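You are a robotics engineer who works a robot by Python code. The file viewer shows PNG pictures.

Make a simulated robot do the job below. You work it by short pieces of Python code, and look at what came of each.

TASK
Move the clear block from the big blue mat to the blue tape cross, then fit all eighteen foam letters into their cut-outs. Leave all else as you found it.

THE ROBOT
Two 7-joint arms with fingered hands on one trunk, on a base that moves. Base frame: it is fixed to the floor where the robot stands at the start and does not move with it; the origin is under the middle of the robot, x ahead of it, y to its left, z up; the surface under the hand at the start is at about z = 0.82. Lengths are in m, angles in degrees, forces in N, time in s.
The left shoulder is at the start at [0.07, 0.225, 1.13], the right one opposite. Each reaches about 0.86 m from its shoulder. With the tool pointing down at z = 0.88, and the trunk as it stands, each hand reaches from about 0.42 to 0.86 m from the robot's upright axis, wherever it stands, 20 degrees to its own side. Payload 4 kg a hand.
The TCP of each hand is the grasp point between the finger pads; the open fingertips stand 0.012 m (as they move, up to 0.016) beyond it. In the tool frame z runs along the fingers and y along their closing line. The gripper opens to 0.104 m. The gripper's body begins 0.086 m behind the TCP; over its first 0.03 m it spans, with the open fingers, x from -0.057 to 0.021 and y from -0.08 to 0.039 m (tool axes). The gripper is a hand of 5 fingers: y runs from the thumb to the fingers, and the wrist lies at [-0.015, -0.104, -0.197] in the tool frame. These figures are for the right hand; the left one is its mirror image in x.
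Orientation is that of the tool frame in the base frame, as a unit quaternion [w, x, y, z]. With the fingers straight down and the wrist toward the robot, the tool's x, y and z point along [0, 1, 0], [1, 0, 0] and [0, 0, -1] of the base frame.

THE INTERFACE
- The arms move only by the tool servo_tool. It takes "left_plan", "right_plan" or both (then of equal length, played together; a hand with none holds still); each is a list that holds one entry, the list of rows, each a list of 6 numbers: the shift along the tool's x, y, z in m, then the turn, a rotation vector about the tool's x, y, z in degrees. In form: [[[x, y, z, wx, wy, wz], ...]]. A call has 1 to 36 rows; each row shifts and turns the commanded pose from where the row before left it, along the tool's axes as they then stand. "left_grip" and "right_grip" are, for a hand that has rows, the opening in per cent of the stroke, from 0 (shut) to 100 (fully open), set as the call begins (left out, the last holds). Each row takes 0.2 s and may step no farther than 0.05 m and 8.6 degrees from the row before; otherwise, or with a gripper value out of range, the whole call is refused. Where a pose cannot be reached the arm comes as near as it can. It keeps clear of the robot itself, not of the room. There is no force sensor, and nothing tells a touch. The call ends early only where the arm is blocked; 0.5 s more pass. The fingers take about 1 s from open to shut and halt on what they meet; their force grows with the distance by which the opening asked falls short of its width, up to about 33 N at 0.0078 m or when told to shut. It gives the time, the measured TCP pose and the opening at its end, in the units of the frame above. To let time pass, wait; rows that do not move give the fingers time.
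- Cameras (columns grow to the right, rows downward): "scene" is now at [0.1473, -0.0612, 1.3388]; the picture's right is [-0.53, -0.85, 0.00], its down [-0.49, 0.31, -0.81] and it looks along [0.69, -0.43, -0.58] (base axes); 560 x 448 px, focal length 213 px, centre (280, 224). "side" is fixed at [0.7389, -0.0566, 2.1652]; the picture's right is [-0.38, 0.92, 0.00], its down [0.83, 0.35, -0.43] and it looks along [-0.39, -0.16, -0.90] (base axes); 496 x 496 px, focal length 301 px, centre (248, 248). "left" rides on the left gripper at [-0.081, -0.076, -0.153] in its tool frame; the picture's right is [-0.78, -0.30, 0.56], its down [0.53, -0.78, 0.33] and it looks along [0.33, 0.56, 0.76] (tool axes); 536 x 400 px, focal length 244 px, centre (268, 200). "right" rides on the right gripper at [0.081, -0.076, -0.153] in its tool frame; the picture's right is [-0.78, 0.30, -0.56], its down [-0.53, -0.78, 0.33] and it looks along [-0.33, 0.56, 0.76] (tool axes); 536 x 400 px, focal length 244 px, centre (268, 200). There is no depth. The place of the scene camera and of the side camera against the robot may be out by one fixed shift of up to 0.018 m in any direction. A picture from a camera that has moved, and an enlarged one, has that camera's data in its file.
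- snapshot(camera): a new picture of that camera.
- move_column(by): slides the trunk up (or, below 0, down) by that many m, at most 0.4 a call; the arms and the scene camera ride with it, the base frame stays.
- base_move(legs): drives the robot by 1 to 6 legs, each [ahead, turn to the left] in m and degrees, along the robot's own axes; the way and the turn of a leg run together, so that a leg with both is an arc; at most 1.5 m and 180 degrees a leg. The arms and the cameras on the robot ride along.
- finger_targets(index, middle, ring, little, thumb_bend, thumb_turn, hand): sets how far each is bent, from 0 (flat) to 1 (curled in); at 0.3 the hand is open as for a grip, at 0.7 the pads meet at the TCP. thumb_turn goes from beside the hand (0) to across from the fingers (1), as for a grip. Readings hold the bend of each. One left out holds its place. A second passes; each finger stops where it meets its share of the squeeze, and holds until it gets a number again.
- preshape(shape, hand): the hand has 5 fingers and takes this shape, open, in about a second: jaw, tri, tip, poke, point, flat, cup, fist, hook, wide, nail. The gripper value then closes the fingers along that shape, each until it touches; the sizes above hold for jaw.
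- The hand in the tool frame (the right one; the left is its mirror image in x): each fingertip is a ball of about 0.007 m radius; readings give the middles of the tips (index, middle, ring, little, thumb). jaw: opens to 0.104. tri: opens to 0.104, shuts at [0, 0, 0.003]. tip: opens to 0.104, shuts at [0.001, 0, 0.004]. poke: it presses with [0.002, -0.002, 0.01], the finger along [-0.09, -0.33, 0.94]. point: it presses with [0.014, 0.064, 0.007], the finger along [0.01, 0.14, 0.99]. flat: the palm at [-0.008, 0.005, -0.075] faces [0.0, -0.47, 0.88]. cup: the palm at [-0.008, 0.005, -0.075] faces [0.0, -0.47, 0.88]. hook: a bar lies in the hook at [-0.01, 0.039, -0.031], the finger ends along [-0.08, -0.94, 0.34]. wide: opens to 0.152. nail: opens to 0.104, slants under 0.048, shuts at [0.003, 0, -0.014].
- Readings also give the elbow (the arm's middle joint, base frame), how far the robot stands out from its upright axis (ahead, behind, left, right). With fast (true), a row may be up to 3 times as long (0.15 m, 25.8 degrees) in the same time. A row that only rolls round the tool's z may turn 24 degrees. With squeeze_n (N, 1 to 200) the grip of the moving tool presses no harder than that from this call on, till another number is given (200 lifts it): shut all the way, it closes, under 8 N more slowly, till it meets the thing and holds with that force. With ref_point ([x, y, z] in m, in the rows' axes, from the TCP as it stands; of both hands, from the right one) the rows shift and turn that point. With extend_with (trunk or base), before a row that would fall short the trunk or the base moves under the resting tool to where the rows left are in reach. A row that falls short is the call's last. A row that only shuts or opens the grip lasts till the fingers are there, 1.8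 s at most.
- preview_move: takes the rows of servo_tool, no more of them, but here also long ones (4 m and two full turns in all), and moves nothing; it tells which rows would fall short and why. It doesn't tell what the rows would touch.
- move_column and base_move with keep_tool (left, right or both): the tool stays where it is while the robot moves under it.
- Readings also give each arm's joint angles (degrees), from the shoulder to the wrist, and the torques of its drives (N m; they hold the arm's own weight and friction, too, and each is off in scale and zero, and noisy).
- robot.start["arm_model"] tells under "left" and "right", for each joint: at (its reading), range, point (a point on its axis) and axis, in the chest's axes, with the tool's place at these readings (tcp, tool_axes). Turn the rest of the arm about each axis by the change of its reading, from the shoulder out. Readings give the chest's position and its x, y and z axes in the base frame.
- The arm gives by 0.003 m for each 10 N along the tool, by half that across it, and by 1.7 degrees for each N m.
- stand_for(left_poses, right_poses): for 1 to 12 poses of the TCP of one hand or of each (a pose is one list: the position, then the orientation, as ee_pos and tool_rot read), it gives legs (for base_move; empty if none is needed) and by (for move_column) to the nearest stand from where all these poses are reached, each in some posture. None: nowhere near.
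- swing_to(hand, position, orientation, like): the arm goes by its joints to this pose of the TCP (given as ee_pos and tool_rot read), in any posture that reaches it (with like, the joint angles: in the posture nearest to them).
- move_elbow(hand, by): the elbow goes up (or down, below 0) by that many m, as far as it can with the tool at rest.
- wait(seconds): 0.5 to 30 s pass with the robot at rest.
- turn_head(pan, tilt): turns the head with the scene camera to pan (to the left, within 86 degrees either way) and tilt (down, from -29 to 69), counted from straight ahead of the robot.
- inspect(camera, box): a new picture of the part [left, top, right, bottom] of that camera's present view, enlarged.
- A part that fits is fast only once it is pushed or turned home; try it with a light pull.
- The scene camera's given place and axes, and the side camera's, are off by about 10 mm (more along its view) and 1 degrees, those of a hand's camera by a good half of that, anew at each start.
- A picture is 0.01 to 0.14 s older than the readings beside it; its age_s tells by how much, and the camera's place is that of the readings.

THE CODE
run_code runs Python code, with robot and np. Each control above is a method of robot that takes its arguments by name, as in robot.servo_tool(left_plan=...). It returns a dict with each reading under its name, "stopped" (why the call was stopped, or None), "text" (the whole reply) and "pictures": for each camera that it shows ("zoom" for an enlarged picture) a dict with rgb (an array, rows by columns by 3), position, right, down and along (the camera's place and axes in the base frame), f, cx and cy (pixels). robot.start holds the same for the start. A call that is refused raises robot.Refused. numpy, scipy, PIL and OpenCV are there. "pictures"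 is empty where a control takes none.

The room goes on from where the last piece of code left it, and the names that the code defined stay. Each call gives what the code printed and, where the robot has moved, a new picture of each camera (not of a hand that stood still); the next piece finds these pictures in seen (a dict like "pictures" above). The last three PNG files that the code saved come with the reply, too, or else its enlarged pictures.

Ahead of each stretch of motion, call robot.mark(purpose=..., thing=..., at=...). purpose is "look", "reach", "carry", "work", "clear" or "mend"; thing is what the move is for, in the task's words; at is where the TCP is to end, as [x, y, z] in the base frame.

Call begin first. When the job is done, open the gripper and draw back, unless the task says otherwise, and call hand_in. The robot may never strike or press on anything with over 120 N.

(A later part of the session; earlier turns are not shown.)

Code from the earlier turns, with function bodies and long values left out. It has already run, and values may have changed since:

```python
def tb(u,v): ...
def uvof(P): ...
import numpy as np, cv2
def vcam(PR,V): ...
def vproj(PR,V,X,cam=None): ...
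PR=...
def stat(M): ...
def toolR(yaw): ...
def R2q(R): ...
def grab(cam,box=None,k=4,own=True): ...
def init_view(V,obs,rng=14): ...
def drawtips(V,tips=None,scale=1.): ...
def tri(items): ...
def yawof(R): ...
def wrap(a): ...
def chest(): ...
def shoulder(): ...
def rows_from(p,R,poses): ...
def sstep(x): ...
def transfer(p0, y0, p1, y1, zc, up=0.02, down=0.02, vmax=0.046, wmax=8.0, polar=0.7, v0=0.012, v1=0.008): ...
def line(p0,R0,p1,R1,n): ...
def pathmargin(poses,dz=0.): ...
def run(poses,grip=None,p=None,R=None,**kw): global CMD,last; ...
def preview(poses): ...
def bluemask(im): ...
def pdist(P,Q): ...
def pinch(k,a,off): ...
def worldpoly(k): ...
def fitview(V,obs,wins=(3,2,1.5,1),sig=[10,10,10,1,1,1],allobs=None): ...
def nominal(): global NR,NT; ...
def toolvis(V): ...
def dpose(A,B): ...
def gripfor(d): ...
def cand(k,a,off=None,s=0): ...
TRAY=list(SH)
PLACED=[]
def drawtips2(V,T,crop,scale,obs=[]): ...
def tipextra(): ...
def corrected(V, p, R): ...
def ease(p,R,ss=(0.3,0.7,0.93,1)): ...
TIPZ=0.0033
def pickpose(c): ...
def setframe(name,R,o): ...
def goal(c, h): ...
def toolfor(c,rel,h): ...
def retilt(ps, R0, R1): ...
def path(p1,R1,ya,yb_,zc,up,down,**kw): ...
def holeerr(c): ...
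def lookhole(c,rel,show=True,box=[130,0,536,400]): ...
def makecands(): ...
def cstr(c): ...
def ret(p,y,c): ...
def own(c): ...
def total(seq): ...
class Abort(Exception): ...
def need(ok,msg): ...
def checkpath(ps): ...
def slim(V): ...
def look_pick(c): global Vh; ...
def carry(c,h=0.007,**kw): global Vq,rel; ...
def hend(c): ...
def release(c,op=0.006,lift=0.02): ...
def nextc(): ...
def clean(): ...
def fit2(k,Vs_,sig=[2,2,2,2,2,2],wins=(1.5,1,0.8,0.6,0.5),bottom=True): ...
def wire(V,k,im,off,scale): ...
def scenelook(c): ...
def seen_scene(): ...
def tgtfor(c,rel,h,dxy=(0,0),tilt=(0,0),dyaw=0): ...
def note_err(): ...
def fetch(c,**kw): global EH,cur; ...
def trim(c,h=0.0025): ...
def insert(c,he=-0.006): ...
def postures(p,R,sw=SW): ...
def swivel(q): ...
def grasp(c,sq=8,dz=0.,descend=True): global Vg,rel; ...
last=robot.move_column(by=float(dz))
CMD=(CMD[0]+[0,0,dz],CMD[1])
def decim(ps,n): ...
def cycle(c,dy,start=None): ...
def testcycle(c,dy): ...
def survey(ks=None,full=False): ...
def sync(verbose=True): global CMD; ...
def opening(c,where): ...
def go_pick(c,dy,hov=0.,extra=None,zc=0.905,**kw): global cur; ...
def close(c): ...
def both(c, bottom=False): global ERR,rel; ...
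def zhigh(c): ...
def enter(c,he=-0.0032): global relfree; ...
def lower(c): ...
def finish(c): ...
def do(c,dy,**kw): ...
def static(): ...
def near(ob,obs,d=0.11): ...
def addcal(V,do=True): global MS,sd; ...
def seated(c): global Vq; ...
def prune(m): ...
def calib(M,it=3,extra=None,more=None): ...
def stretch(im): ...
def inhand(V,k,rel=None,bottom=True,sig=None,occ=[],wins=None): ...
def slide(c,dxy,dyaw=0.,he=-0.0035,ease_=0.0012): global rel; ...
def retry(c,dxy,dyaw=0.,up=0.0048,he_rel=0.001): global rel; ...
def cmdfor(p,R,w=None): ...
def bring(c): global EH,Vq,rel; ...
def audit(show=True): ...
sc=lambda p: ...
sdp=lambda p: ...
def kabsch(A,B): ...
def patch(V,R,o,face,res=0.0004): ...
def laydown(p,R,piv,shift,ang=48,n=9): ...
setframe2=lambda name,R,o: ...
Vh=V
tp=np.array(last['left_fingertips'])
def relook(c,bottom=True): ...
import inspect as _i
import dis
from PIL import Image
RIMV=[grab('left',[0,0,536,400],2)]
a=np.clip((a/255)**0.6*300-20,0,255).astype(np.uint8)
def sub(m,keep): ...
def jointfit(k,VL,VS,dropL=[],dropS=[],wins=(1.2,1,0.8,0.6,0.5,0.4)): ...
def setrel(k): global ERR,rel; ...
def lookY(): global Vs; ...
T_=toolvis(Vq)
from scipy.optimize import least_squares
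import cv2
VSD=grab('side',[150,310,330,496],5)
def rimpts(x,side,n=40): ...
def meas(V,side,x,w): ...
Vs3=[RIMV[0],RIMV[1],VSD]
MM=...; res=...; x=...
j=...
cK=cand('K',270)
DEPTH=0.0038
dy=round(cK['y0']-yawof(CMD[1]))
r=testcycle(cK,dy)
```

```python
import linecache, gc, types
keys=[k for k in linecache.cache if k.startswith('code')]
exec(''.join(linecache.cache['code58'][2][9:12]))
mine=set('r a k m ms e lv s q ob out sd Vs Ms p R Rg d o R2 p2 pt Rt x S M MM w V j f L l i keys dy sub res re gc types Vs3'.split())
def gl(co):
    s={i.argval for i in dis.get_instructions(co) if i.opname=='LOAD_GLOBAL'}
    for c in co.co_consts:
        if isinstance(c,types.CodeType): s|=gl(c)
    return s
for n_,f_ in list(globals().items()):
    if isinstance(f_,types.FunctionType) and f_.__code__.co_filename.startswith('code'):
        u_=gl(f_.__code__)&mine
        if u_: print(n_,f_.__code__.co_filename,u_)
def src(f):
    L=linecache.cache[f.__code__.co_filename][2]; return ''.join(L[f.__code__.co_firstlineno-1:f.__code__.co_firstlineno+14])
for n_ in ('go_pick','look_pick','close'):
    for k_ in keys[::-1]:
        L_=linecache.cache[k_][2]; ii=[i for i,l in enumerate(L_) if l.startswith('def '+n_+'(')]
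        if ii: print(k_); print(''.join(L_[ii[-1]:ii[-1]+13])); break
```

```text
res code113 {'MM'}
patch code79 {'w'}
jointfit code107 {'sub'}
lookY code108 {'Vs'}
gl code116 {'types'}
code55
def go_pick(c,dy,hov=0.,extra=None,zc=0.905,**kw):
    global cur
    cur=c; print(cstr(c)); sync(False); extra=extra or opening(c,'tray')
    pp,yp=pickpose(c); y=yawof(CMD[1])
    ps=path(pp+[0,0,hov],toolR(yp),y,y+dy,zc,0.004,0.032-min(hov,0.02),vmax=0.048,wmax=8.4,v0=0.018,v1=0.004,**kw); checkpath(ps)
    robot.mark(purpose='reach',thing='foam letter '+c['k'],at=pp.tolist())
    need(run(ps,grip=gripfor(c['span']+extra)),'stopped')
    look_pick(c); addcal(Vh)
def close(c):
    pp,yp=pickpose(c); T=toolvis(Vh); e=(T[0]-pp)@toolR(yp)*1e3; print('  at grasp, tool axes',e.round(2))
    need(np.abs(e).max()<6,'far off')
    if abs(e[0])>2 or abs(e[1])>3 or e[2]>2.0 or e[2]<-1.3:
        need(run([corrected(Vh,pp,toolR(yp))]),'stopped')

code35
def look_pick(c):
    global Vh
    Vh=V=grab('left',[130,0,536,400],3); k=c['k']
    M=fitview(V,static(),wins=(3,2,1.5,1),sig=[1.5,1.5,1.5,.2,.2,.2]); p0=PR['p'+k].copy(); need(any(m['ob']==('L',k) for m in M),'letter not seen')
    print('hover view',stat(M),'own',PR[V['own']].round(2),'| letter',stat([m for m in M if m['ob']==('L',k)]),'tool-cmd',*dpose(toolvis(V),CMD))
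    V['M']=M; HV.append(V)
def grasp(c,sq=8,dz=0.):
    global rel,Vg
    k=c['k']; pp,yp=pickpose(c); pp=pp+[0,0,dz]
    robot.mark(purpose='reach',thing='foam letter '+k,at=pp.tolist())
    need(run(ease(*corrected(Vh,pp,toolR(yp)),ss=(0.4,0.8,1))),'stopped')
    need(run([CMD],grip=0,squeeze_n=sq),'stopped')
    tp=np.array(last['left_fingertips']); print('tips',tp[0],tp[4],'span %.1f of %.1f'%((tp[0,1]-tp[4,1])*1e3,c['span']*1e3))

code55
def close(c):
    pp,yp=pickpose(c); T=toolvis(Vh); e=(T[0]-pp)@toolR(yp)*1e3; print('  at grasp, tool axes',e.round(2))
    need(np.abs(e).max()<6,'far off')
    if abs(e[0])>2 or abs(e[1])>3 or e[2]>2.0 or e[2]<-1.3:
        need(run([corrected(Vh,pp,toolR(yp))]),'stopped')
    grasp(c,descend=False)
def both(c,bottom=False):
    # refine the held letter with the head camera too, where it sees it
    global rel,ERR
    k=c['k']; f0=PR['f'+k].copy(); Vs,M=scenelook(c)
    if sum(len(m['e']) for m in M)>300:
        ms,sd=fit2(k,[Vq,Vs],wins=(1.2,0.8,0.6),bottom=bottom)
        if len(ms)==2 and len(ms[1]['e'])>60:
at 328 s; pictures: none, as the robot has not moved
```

```python
look_pick(cK); addcal(Vh)
pp,yp=pickpose(cK); T_=toolvis(Vh); print('tool axes',((T_[0]-pp)@toolR(yp)*1e3).round(2))
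tp=np.array(last['left_fingertips'])
for i_ in (0,4):
    w_=T_[0]+T_[1]@tp[i_]; print(i_,np.round(uvof(w_),4),w_[2].round(4))
print(np.round([uvof(p) for p in worldpoly('K')],4).tolist())
r=robot.inspect(camera='left',box=[200,190,360,330]); a=r['pictures']['zoom']['rgb']; Image.fromarray(a).resize((a.shape[1]*2,a.shape[0]*2),Image.BICUBIC).save('z.png')
```

```text
hover view n=159 med|r|=0.14px 0.037mm out=0.00 own [-0.04 -0.12  0.08 -0.27  0.11 -0.04] | letter n=159 med|r|=0.14px 0.037mm out=0.00 tool-cmd [ 1.56 -1.43 -1.16] [-0.4   0.08 -0.03]
  cal h 25.426 th 21.28 clr 0.847 dep 11.26 zmat 836.90 ztray 824.54 mat [ 405.99 -549.34 -113.15] left [ 0.61  0.1   4.16 -0.03  0.13  0.13]
tool axes [-0.51  2.11  1.09]
0 [-0.4161  0.6285] 0.8397
4 [-0.4232  0.5782] 0.8413
[[-0.3977, 0.5838], [-0.3956, 0.5978], [-0.4131, 0.6003], [-0.3931, 0.6153], [-0.3904, 0.634], [-0.4192, 0.6124], [-0.4407, 0.6413], [-0.4434, 0.6226], [-0.4285, 0.6025], [-0.446, 0.6051], [-0.448, 0.5911]]
at 328 s; pictures: z.png
```

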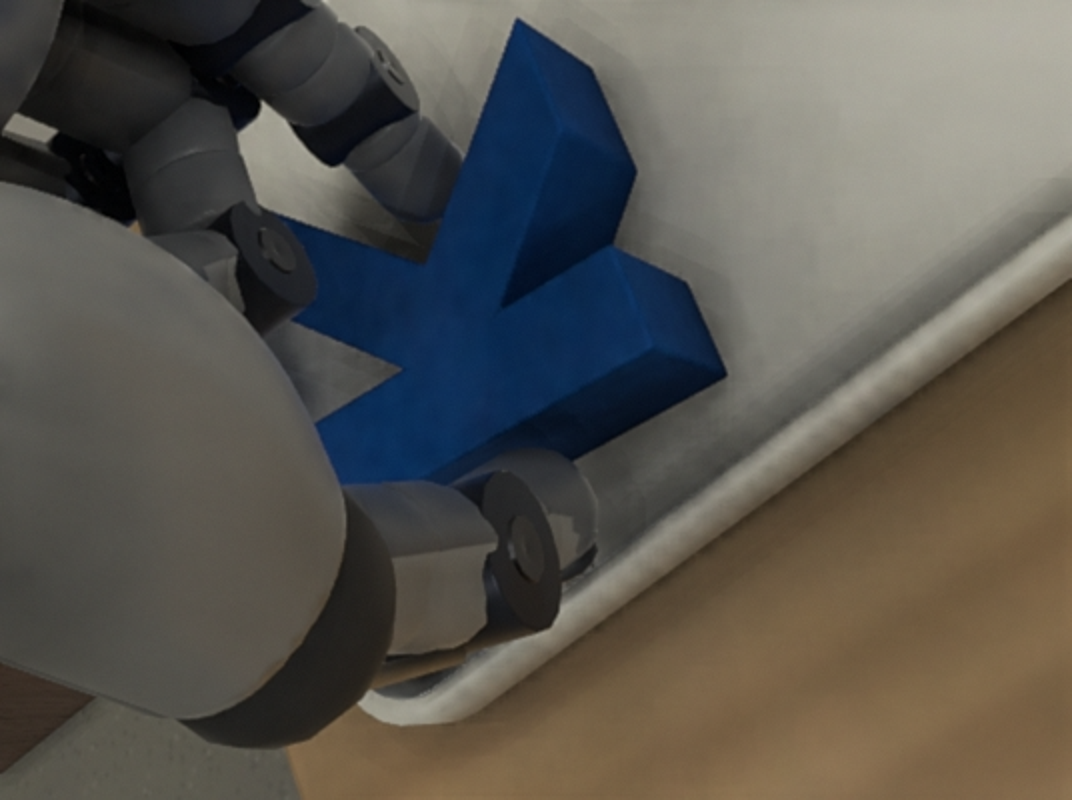

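```python
close(cK); bring(cK); both(cK,bottom=True)
```

```text
at grasp, tool axes [-0.51  2.11  1.09]
t=329.5 rows=1 stopped=None err mm [ 2.7 -0.2 -0.8] deg [-0.04 -0.16  0.01] w=21.8 q [-48.2, 11.2, 93.7, 70.9, 79.2, -66.7, -60.8] chest z 1.282
tips [0.0004 0.0176 0.004 ] [-0.0004 -0.0206  0.0033] span 38.2 of 42.1
grasp: tool-wanted [ 0.04  0.32 -1.39] [-0.26 -0.24  0.69] | letter n=240 med|r|=0.09px 0.023mm out=0.00 moved [ 0.31  0.18 -0.26  0.02  0.56 -0.52] tip depth 5.5 5.3
path rows 18 margin 27 wall gap 0.20 | every row is in reach
t=333.5 rows=18 stopped=None err mm [-1.3 -0.3  0.2] deg [ 0.25 -0.16  0.05] w=21.5 q [-13.9, 29.9, 16.8, 113.6, 56.1, -74.5, -37.9] chest z 1.2805
  view n=2298 med|r|=0.21px 0.069mm out=0.00 | letter n=241 med|r|=0.12px 0.030mm out=0.00 sd [0.05 0.1  0.16 0.11 0.12 0.06] slip [0.13 0.28 0.11] [ 0.47 -0.33 -0.32]
  ERR xy [ 1.35 -0.76] z 11.13 yaw 0.30 tilt [-0.34  0.62] gap -0.65 tool-cmd [-1.13 -1.05 -0.4 ] [ 0.12 -0.05 -0.01] tips [0.0004, 0.0176, 0.004] [-0.0004, -0.0206, 0.0033]
  two views ['n=241 med|r|=0.11px 0.029mm out=0.00', 'n=181 med|r|=0.16px 0.090mm out=0.00'] xy [ 1.32 -0.77] z 11.21 yaw 0.29 tilt [-0.31  0.63] gap -0.63
at 334 s; pictures: scene, left, side, b.png, a.png
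```

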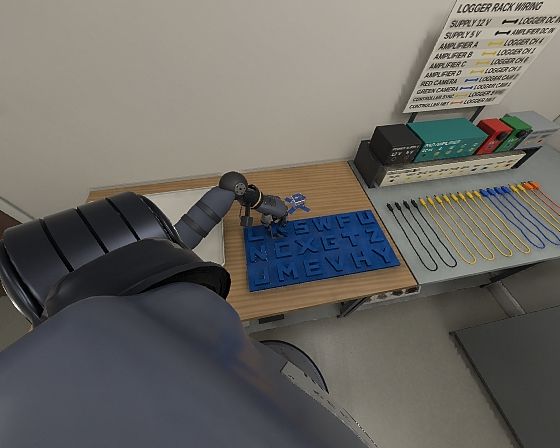

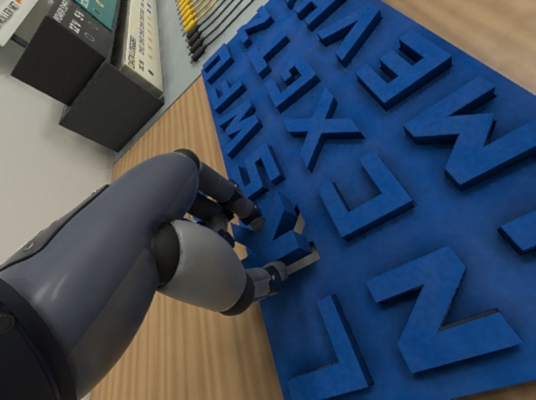

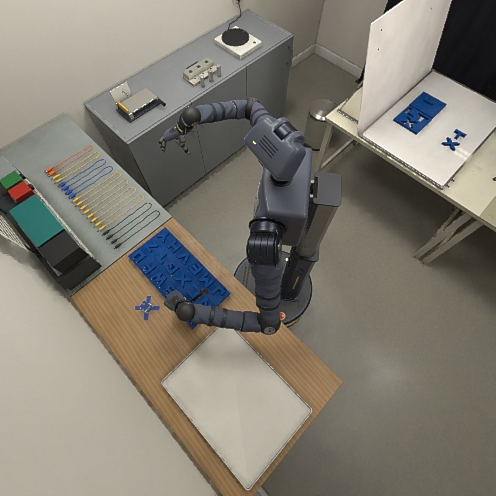

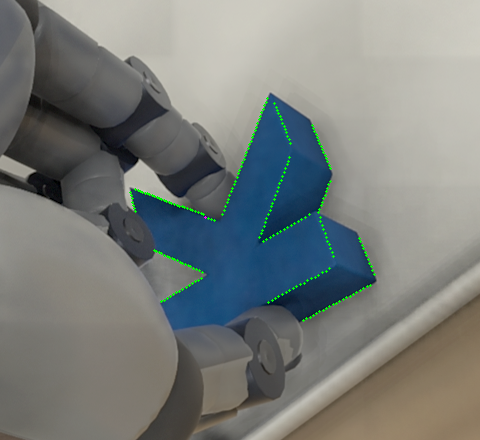

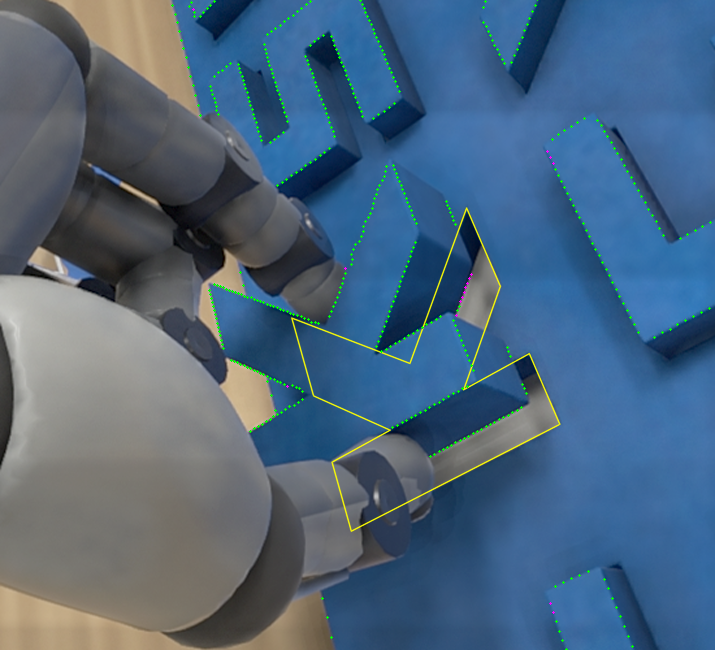

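```python
finish(cK); print(PLACED,TRAY)
```

```text
t=334.5 rows=3 stopped=None err mm [-0.6 -0.7 -0.3] deg [-0.06 -0.01  0.22] w=21.6 q [-14.6, 29.3, 16.9, 112.5, 56.2, -72.6, -39.8] chest z 1.2805
  view n=2216 med|r|=0.22px 0.068mm out=0.00 | letter n=236 med|r|=0.13px 0.033mm out=0.01 sd [0.05 0.1  0.16 0.1  0.13 0.06] slip [-0.09  0.06 -0.  ] [ 0.04 -0.03 -1.15]
  ERR xy [0.21 0.48] z 2.11 yaw 1.47 tilt [0.07 0.06] gap -0.55 tool-cmd [-0.26 -1.01 -0.62] [ 0.03 -0.15  0.31] tips [0.0004, 0.0176, 0.004] [-0.0013, -0.0204, 0.0029]
  last correction [ 0.03  0.04 -0.22] [-0.   -0.07 -1.31]
t=335.8 rows=4 stopped=None err mm [ 0.6  0.4 -0.2] deg [0.05 0.02 0.02] w=21.6 q [-14.6, 29.7, 16.5, 111.2, 57.4, -72.2, -41.9] chest z 1.2805
  view n=2208 med|r|=0.22px 0.070mm out=0.00 | letter n=193 med|r|=0.12px 0.030mm out=0.02 sd [0.07 0.19 0.26 0.17 0.16 0.07] slip [-0.16 -0.1  -0.41] [ 0.09 -0.94 -0.12]
  ERR xy [-0.85  0.06] z -2.69 yaw 0.03 tilt [-0.9   0.14] gap -0.02 tool-cmd [ 0.44 -0.37 -0.31] [ 0.03 -0.05  0.09] tips [0.0004, 0.0176, 0.004] [-0.0013, -0.0204, 0.0029]
  highest corner -2.23
t=336.6 rows=2 stopped=None err mm [ 0.7 -0.4  0.5] deg [0.07 0.13 0.02] w=21.6 q [-14.7, 29.6, 16.4, 110.9, 57.4, -71.9, -42.2] chest z 1.2805
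  opening mat +9 mm, room 3.1
t=338.8 rows=5 stopped=None err mm [1.3 0.7 0.9] deg [0.05 0.02 0.02] w=34.5 q [-14.2, 30.1, 17.8, 113.4, 57.8, -74.6, -40.3] chest z 1.2807
SEATED? K n=216 med|r|=0.12px 0.033mm out=0.01 xy [-0.65 -0.01] z -11.03 yaw 0.17 tilt [-0.28  0.47] sd [0.07 0.18 0.28 0.21 0.17 0.08] | view n=2341 med|r|=0.20px 0.065mm out=0.00
['G', 'H', 'F', 'C', 'W', 'U', 'M', 'E', 'L', 'J', 'Z', 'V', 'T', 'S', 'N', 'X', 'Y', 'K'] []
at 339 s; pictures: scene, left, side, a.png, c.png
```

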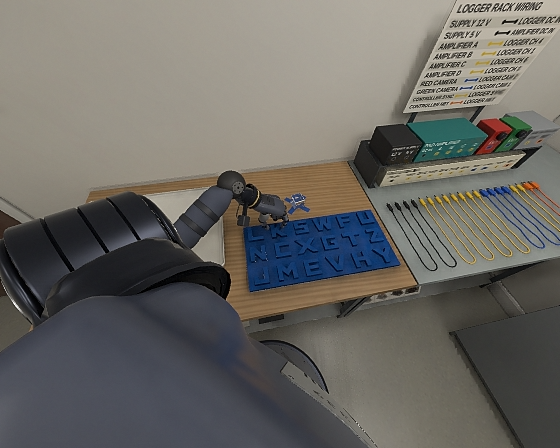

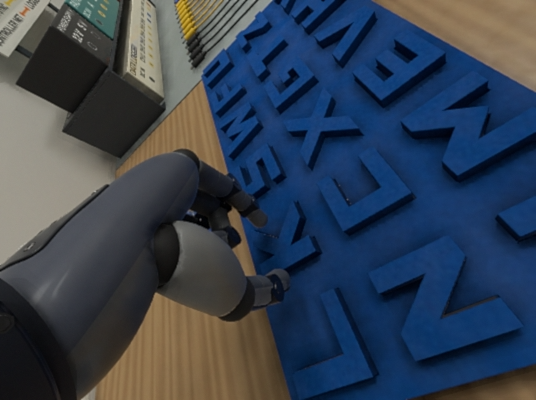

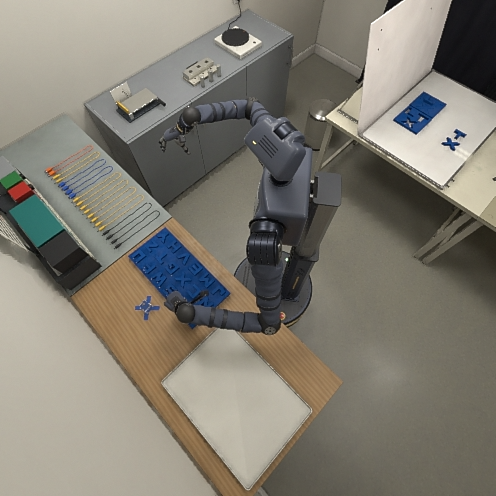

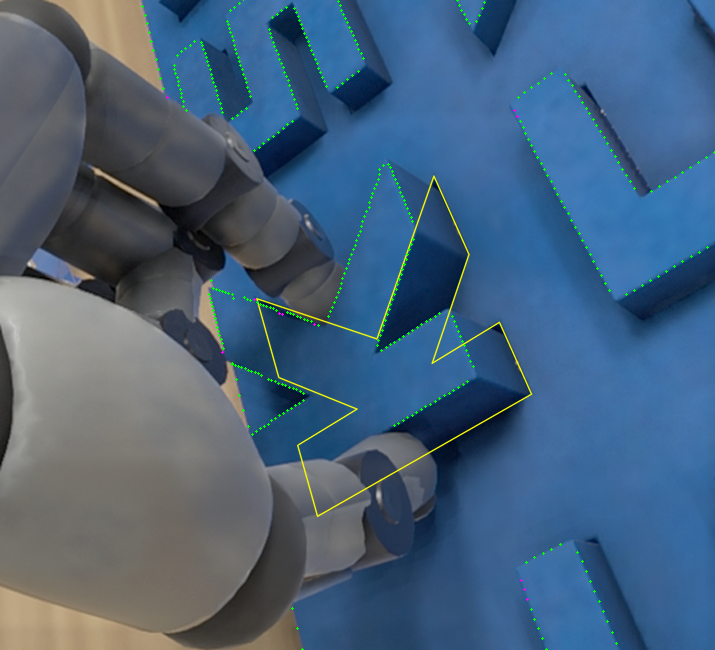

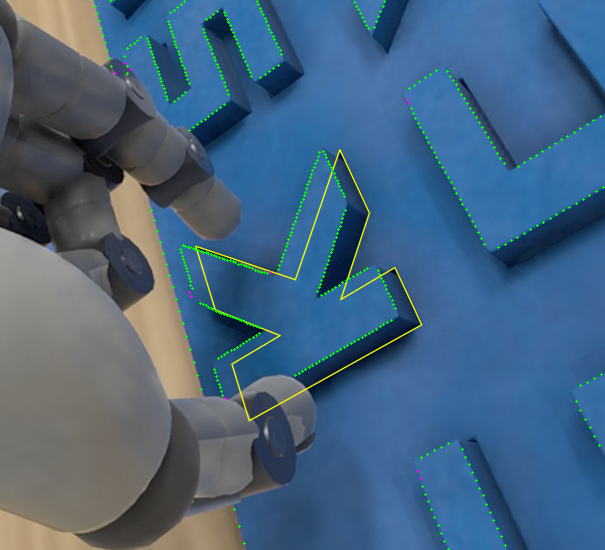

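```python
sync(False); p0_,R0_=CMD; y0_=yawof(R0_); print(p0_,uvof(p0_),y0_)
p1_=np.r_[np.array(tb(-0.13,0.66))[:2],0.99]; y1_=y0_+25
ps=[]
N_=11
for i_ in range(1,N_+1):
    t_=i_/N_; s_=t_*t_*(3-2*t_); sz_=1-(1-t_)**2
    ps.append((np.r_[p0_[:2]+(p1_[:2]-p0_[:2])*s_,p0_[2]+(p1_[2]-p0_[2])*sz_],toolR(y0_+(y1_-y0_)*s_)))
print(preview(ps)); checkpath(ps)
robot.mark(purpose='clear',thing='foam letters in the big blue mat',at=p1_.tolist())
need(run(ps,grip=100),'stopped')
audit()
```

```text
[ 0.528  -0.4581  0.8707] [0.2144 0.6653] -113.57209023975118
every row is in reach
left fingertips at the last pose, as now bent (base frame): [[0.659, -0.165, 0.985], [0.667, -0.135, 1.037], [0.683, -0.131, 1.045], [0.694, -0.13, 1.052], [0.657, -0.113, 0.987]]
path rows 11 margin 17 wall gap 0.28 | every row is in reach
t=341.4 rows=11 stopped=None err mm [-0.   0.9  1. ] deg [-0.11 -0.    0.06] w=93.8 q [-47.7, 19.7, 82.8, 115.8, 88.1, -92.9, -53.9] chest z 1.2812
scene n=3052 med|r|=0.13px 0.071mm out=0.00 [-0.74  0.14 -0.33 -0.01 -0.01  0.04]
side n=2489 med|r|=0.08px 0.063mm out=0.00 [-1.55  0.64  0.03 -0.02 -0.05  0.05]
G [280, 198] z -11.30 tilt [-0.15  0.26] xy [ 0.37 -0.34] yaw -0.04 sd z 0.12
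H [238, 198] z -11.50 tilt [-0.53  0.21] xy [-0.47 -0.42] yaw -0.12 sd z 0.19
F [216, 148] z -11.19 tilt [-0.17  0.23] xy [ 0.15 -0.25] yaw 0.33 sd z 0.13
C [188, 161] z -11.55 tilt [0.02 0.25] xy [0.49 0.64] yaw 0.05 sd z 0.11
W [262, 283] z -11.42 tilt [-0.61  0.29] xy [-0.27 -0.83] yaw 0.04 sd z 0.15
U [242, 228] z -11.57 tilt [-0.68  0.12] xy [-0.16 -0.22] yaw -0.12 sd z 0.14
M [219, 226] z -11.28 tilt [-0.35 -0.06] xy [0.23 0.29] yaw 0.0 sd z 0.14
E [278, 179] z -11.06 tilt [-0.18  0.19] xy [-0.65 -0.69] yaw -0.07 sd z 0.11
L [146, 149] z -11.55 tilt [-0.94  0.68] xy [-0.06 -0.67] yaw -0.41 sd z 0.14
J [145, 154] z -11.45 tilt [-0.66 -0.07] xy [0.2 0.1] yaw -0.03 sd z 0.16
Z [194, 165] z -11.25 tilt [ 0.54 -0.09] xy [0.52 0.01] yaw -0.39 sd z 0.12
V [210, 184] z -11.25 tilt [-0.85  0.45] xy [-0.53 -0.47] yaw -0.58 sd z 0.20
T [195, 139] z -11.31 tilt [0.03 0.21] xy [-0.43  0.12] yaw 0.03 sd z 0.16
S [282, 224] z -11.16 tilt [ 0.2  -0.13] xy [0.48 0.2 ] yaw 0.28 sd z 0.09
N [200, 227] z -11.39 tilt [ 0.26 -0.05] xy [ 0.44 -0.09] yaw -0.34 sd z 0.14
X [264, 234] z -11.30 tilt [ 0.17 -0.1 ] xy [0.45 0.12] yaw 0.15 sd z 0.10
Y [184, 153] z -11.30 tilt [-0.4   0.28] xy [ 0.11 -0.51] yaw -0.47 sd z 0.19
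K [190, 237] z -11.25 tilt [-0.36  0.32] xy [-0.52  0.07] yaw 0.27 sd z 0.10
at 343 s; pictures: scene, left, side, a.png
```

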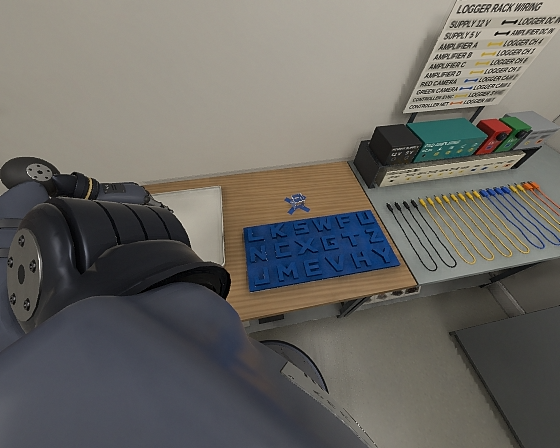

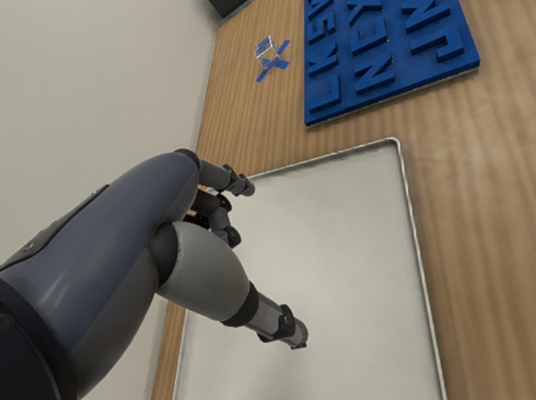

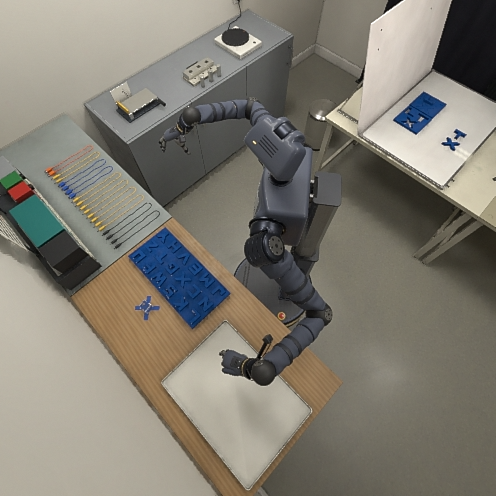

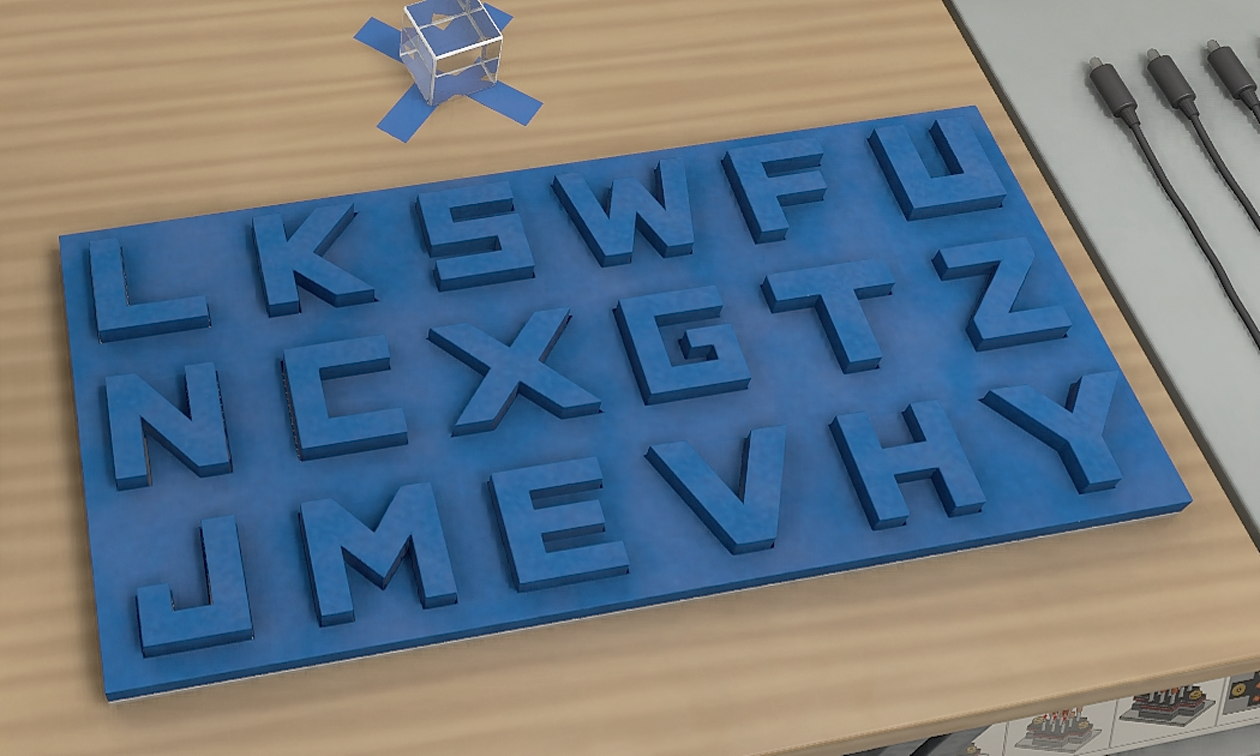

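```python
a0=robot.start['pictures']['side']['rgb']; a1=robot.snapshot(camera='side')['pictures']['side']['rgb']
df=np.abs(cv2.GaussianBlur(a0.astype('f4'),(0,0),1)-cv2.GaussianBlur(a1.astype('f4'),(0,0),1)).max(2)
Image.fromarray(np.hstack([a0,a1,np.repeat(np.clip(df*4,0,255).astype('u1')[...,None],3,2)])).save('a.png')
z1=robot.inspect(camera='side',box=[122,282,172,332])['pictures']['zoom']['rgb']
z2=robot.inspect(camera='scene',box=[262,176,332,232])['pictures']['zoom']['rgb']
Image.fromarray(np.hstack([z1[24:472],z2])).save('b.png')
```

```text
at 345 s; pictures: a.png, b.png
```

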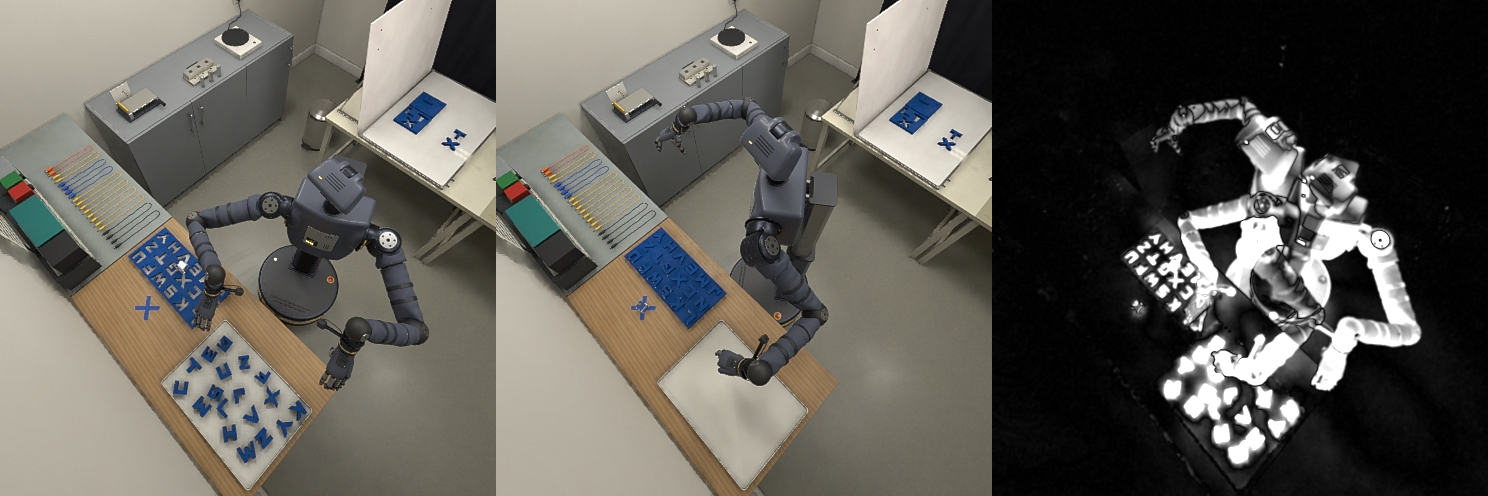

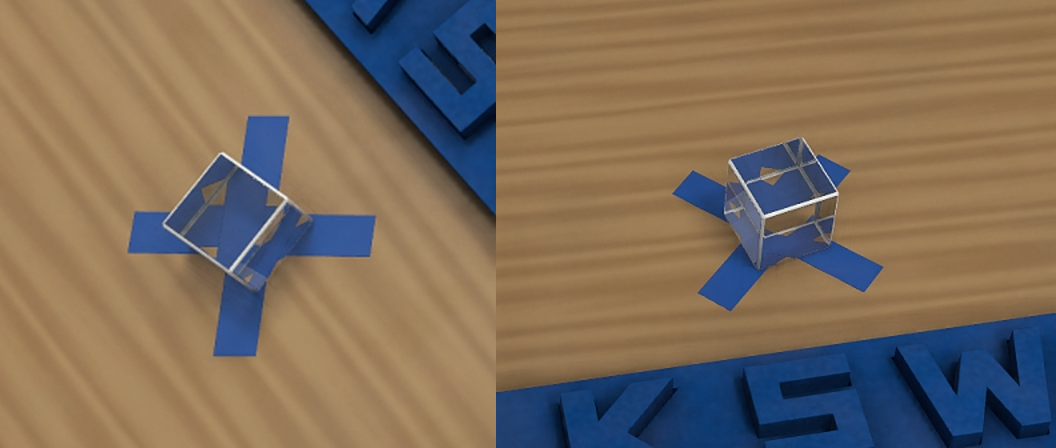

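Request:
hand_in()

```text
Handed in.
```

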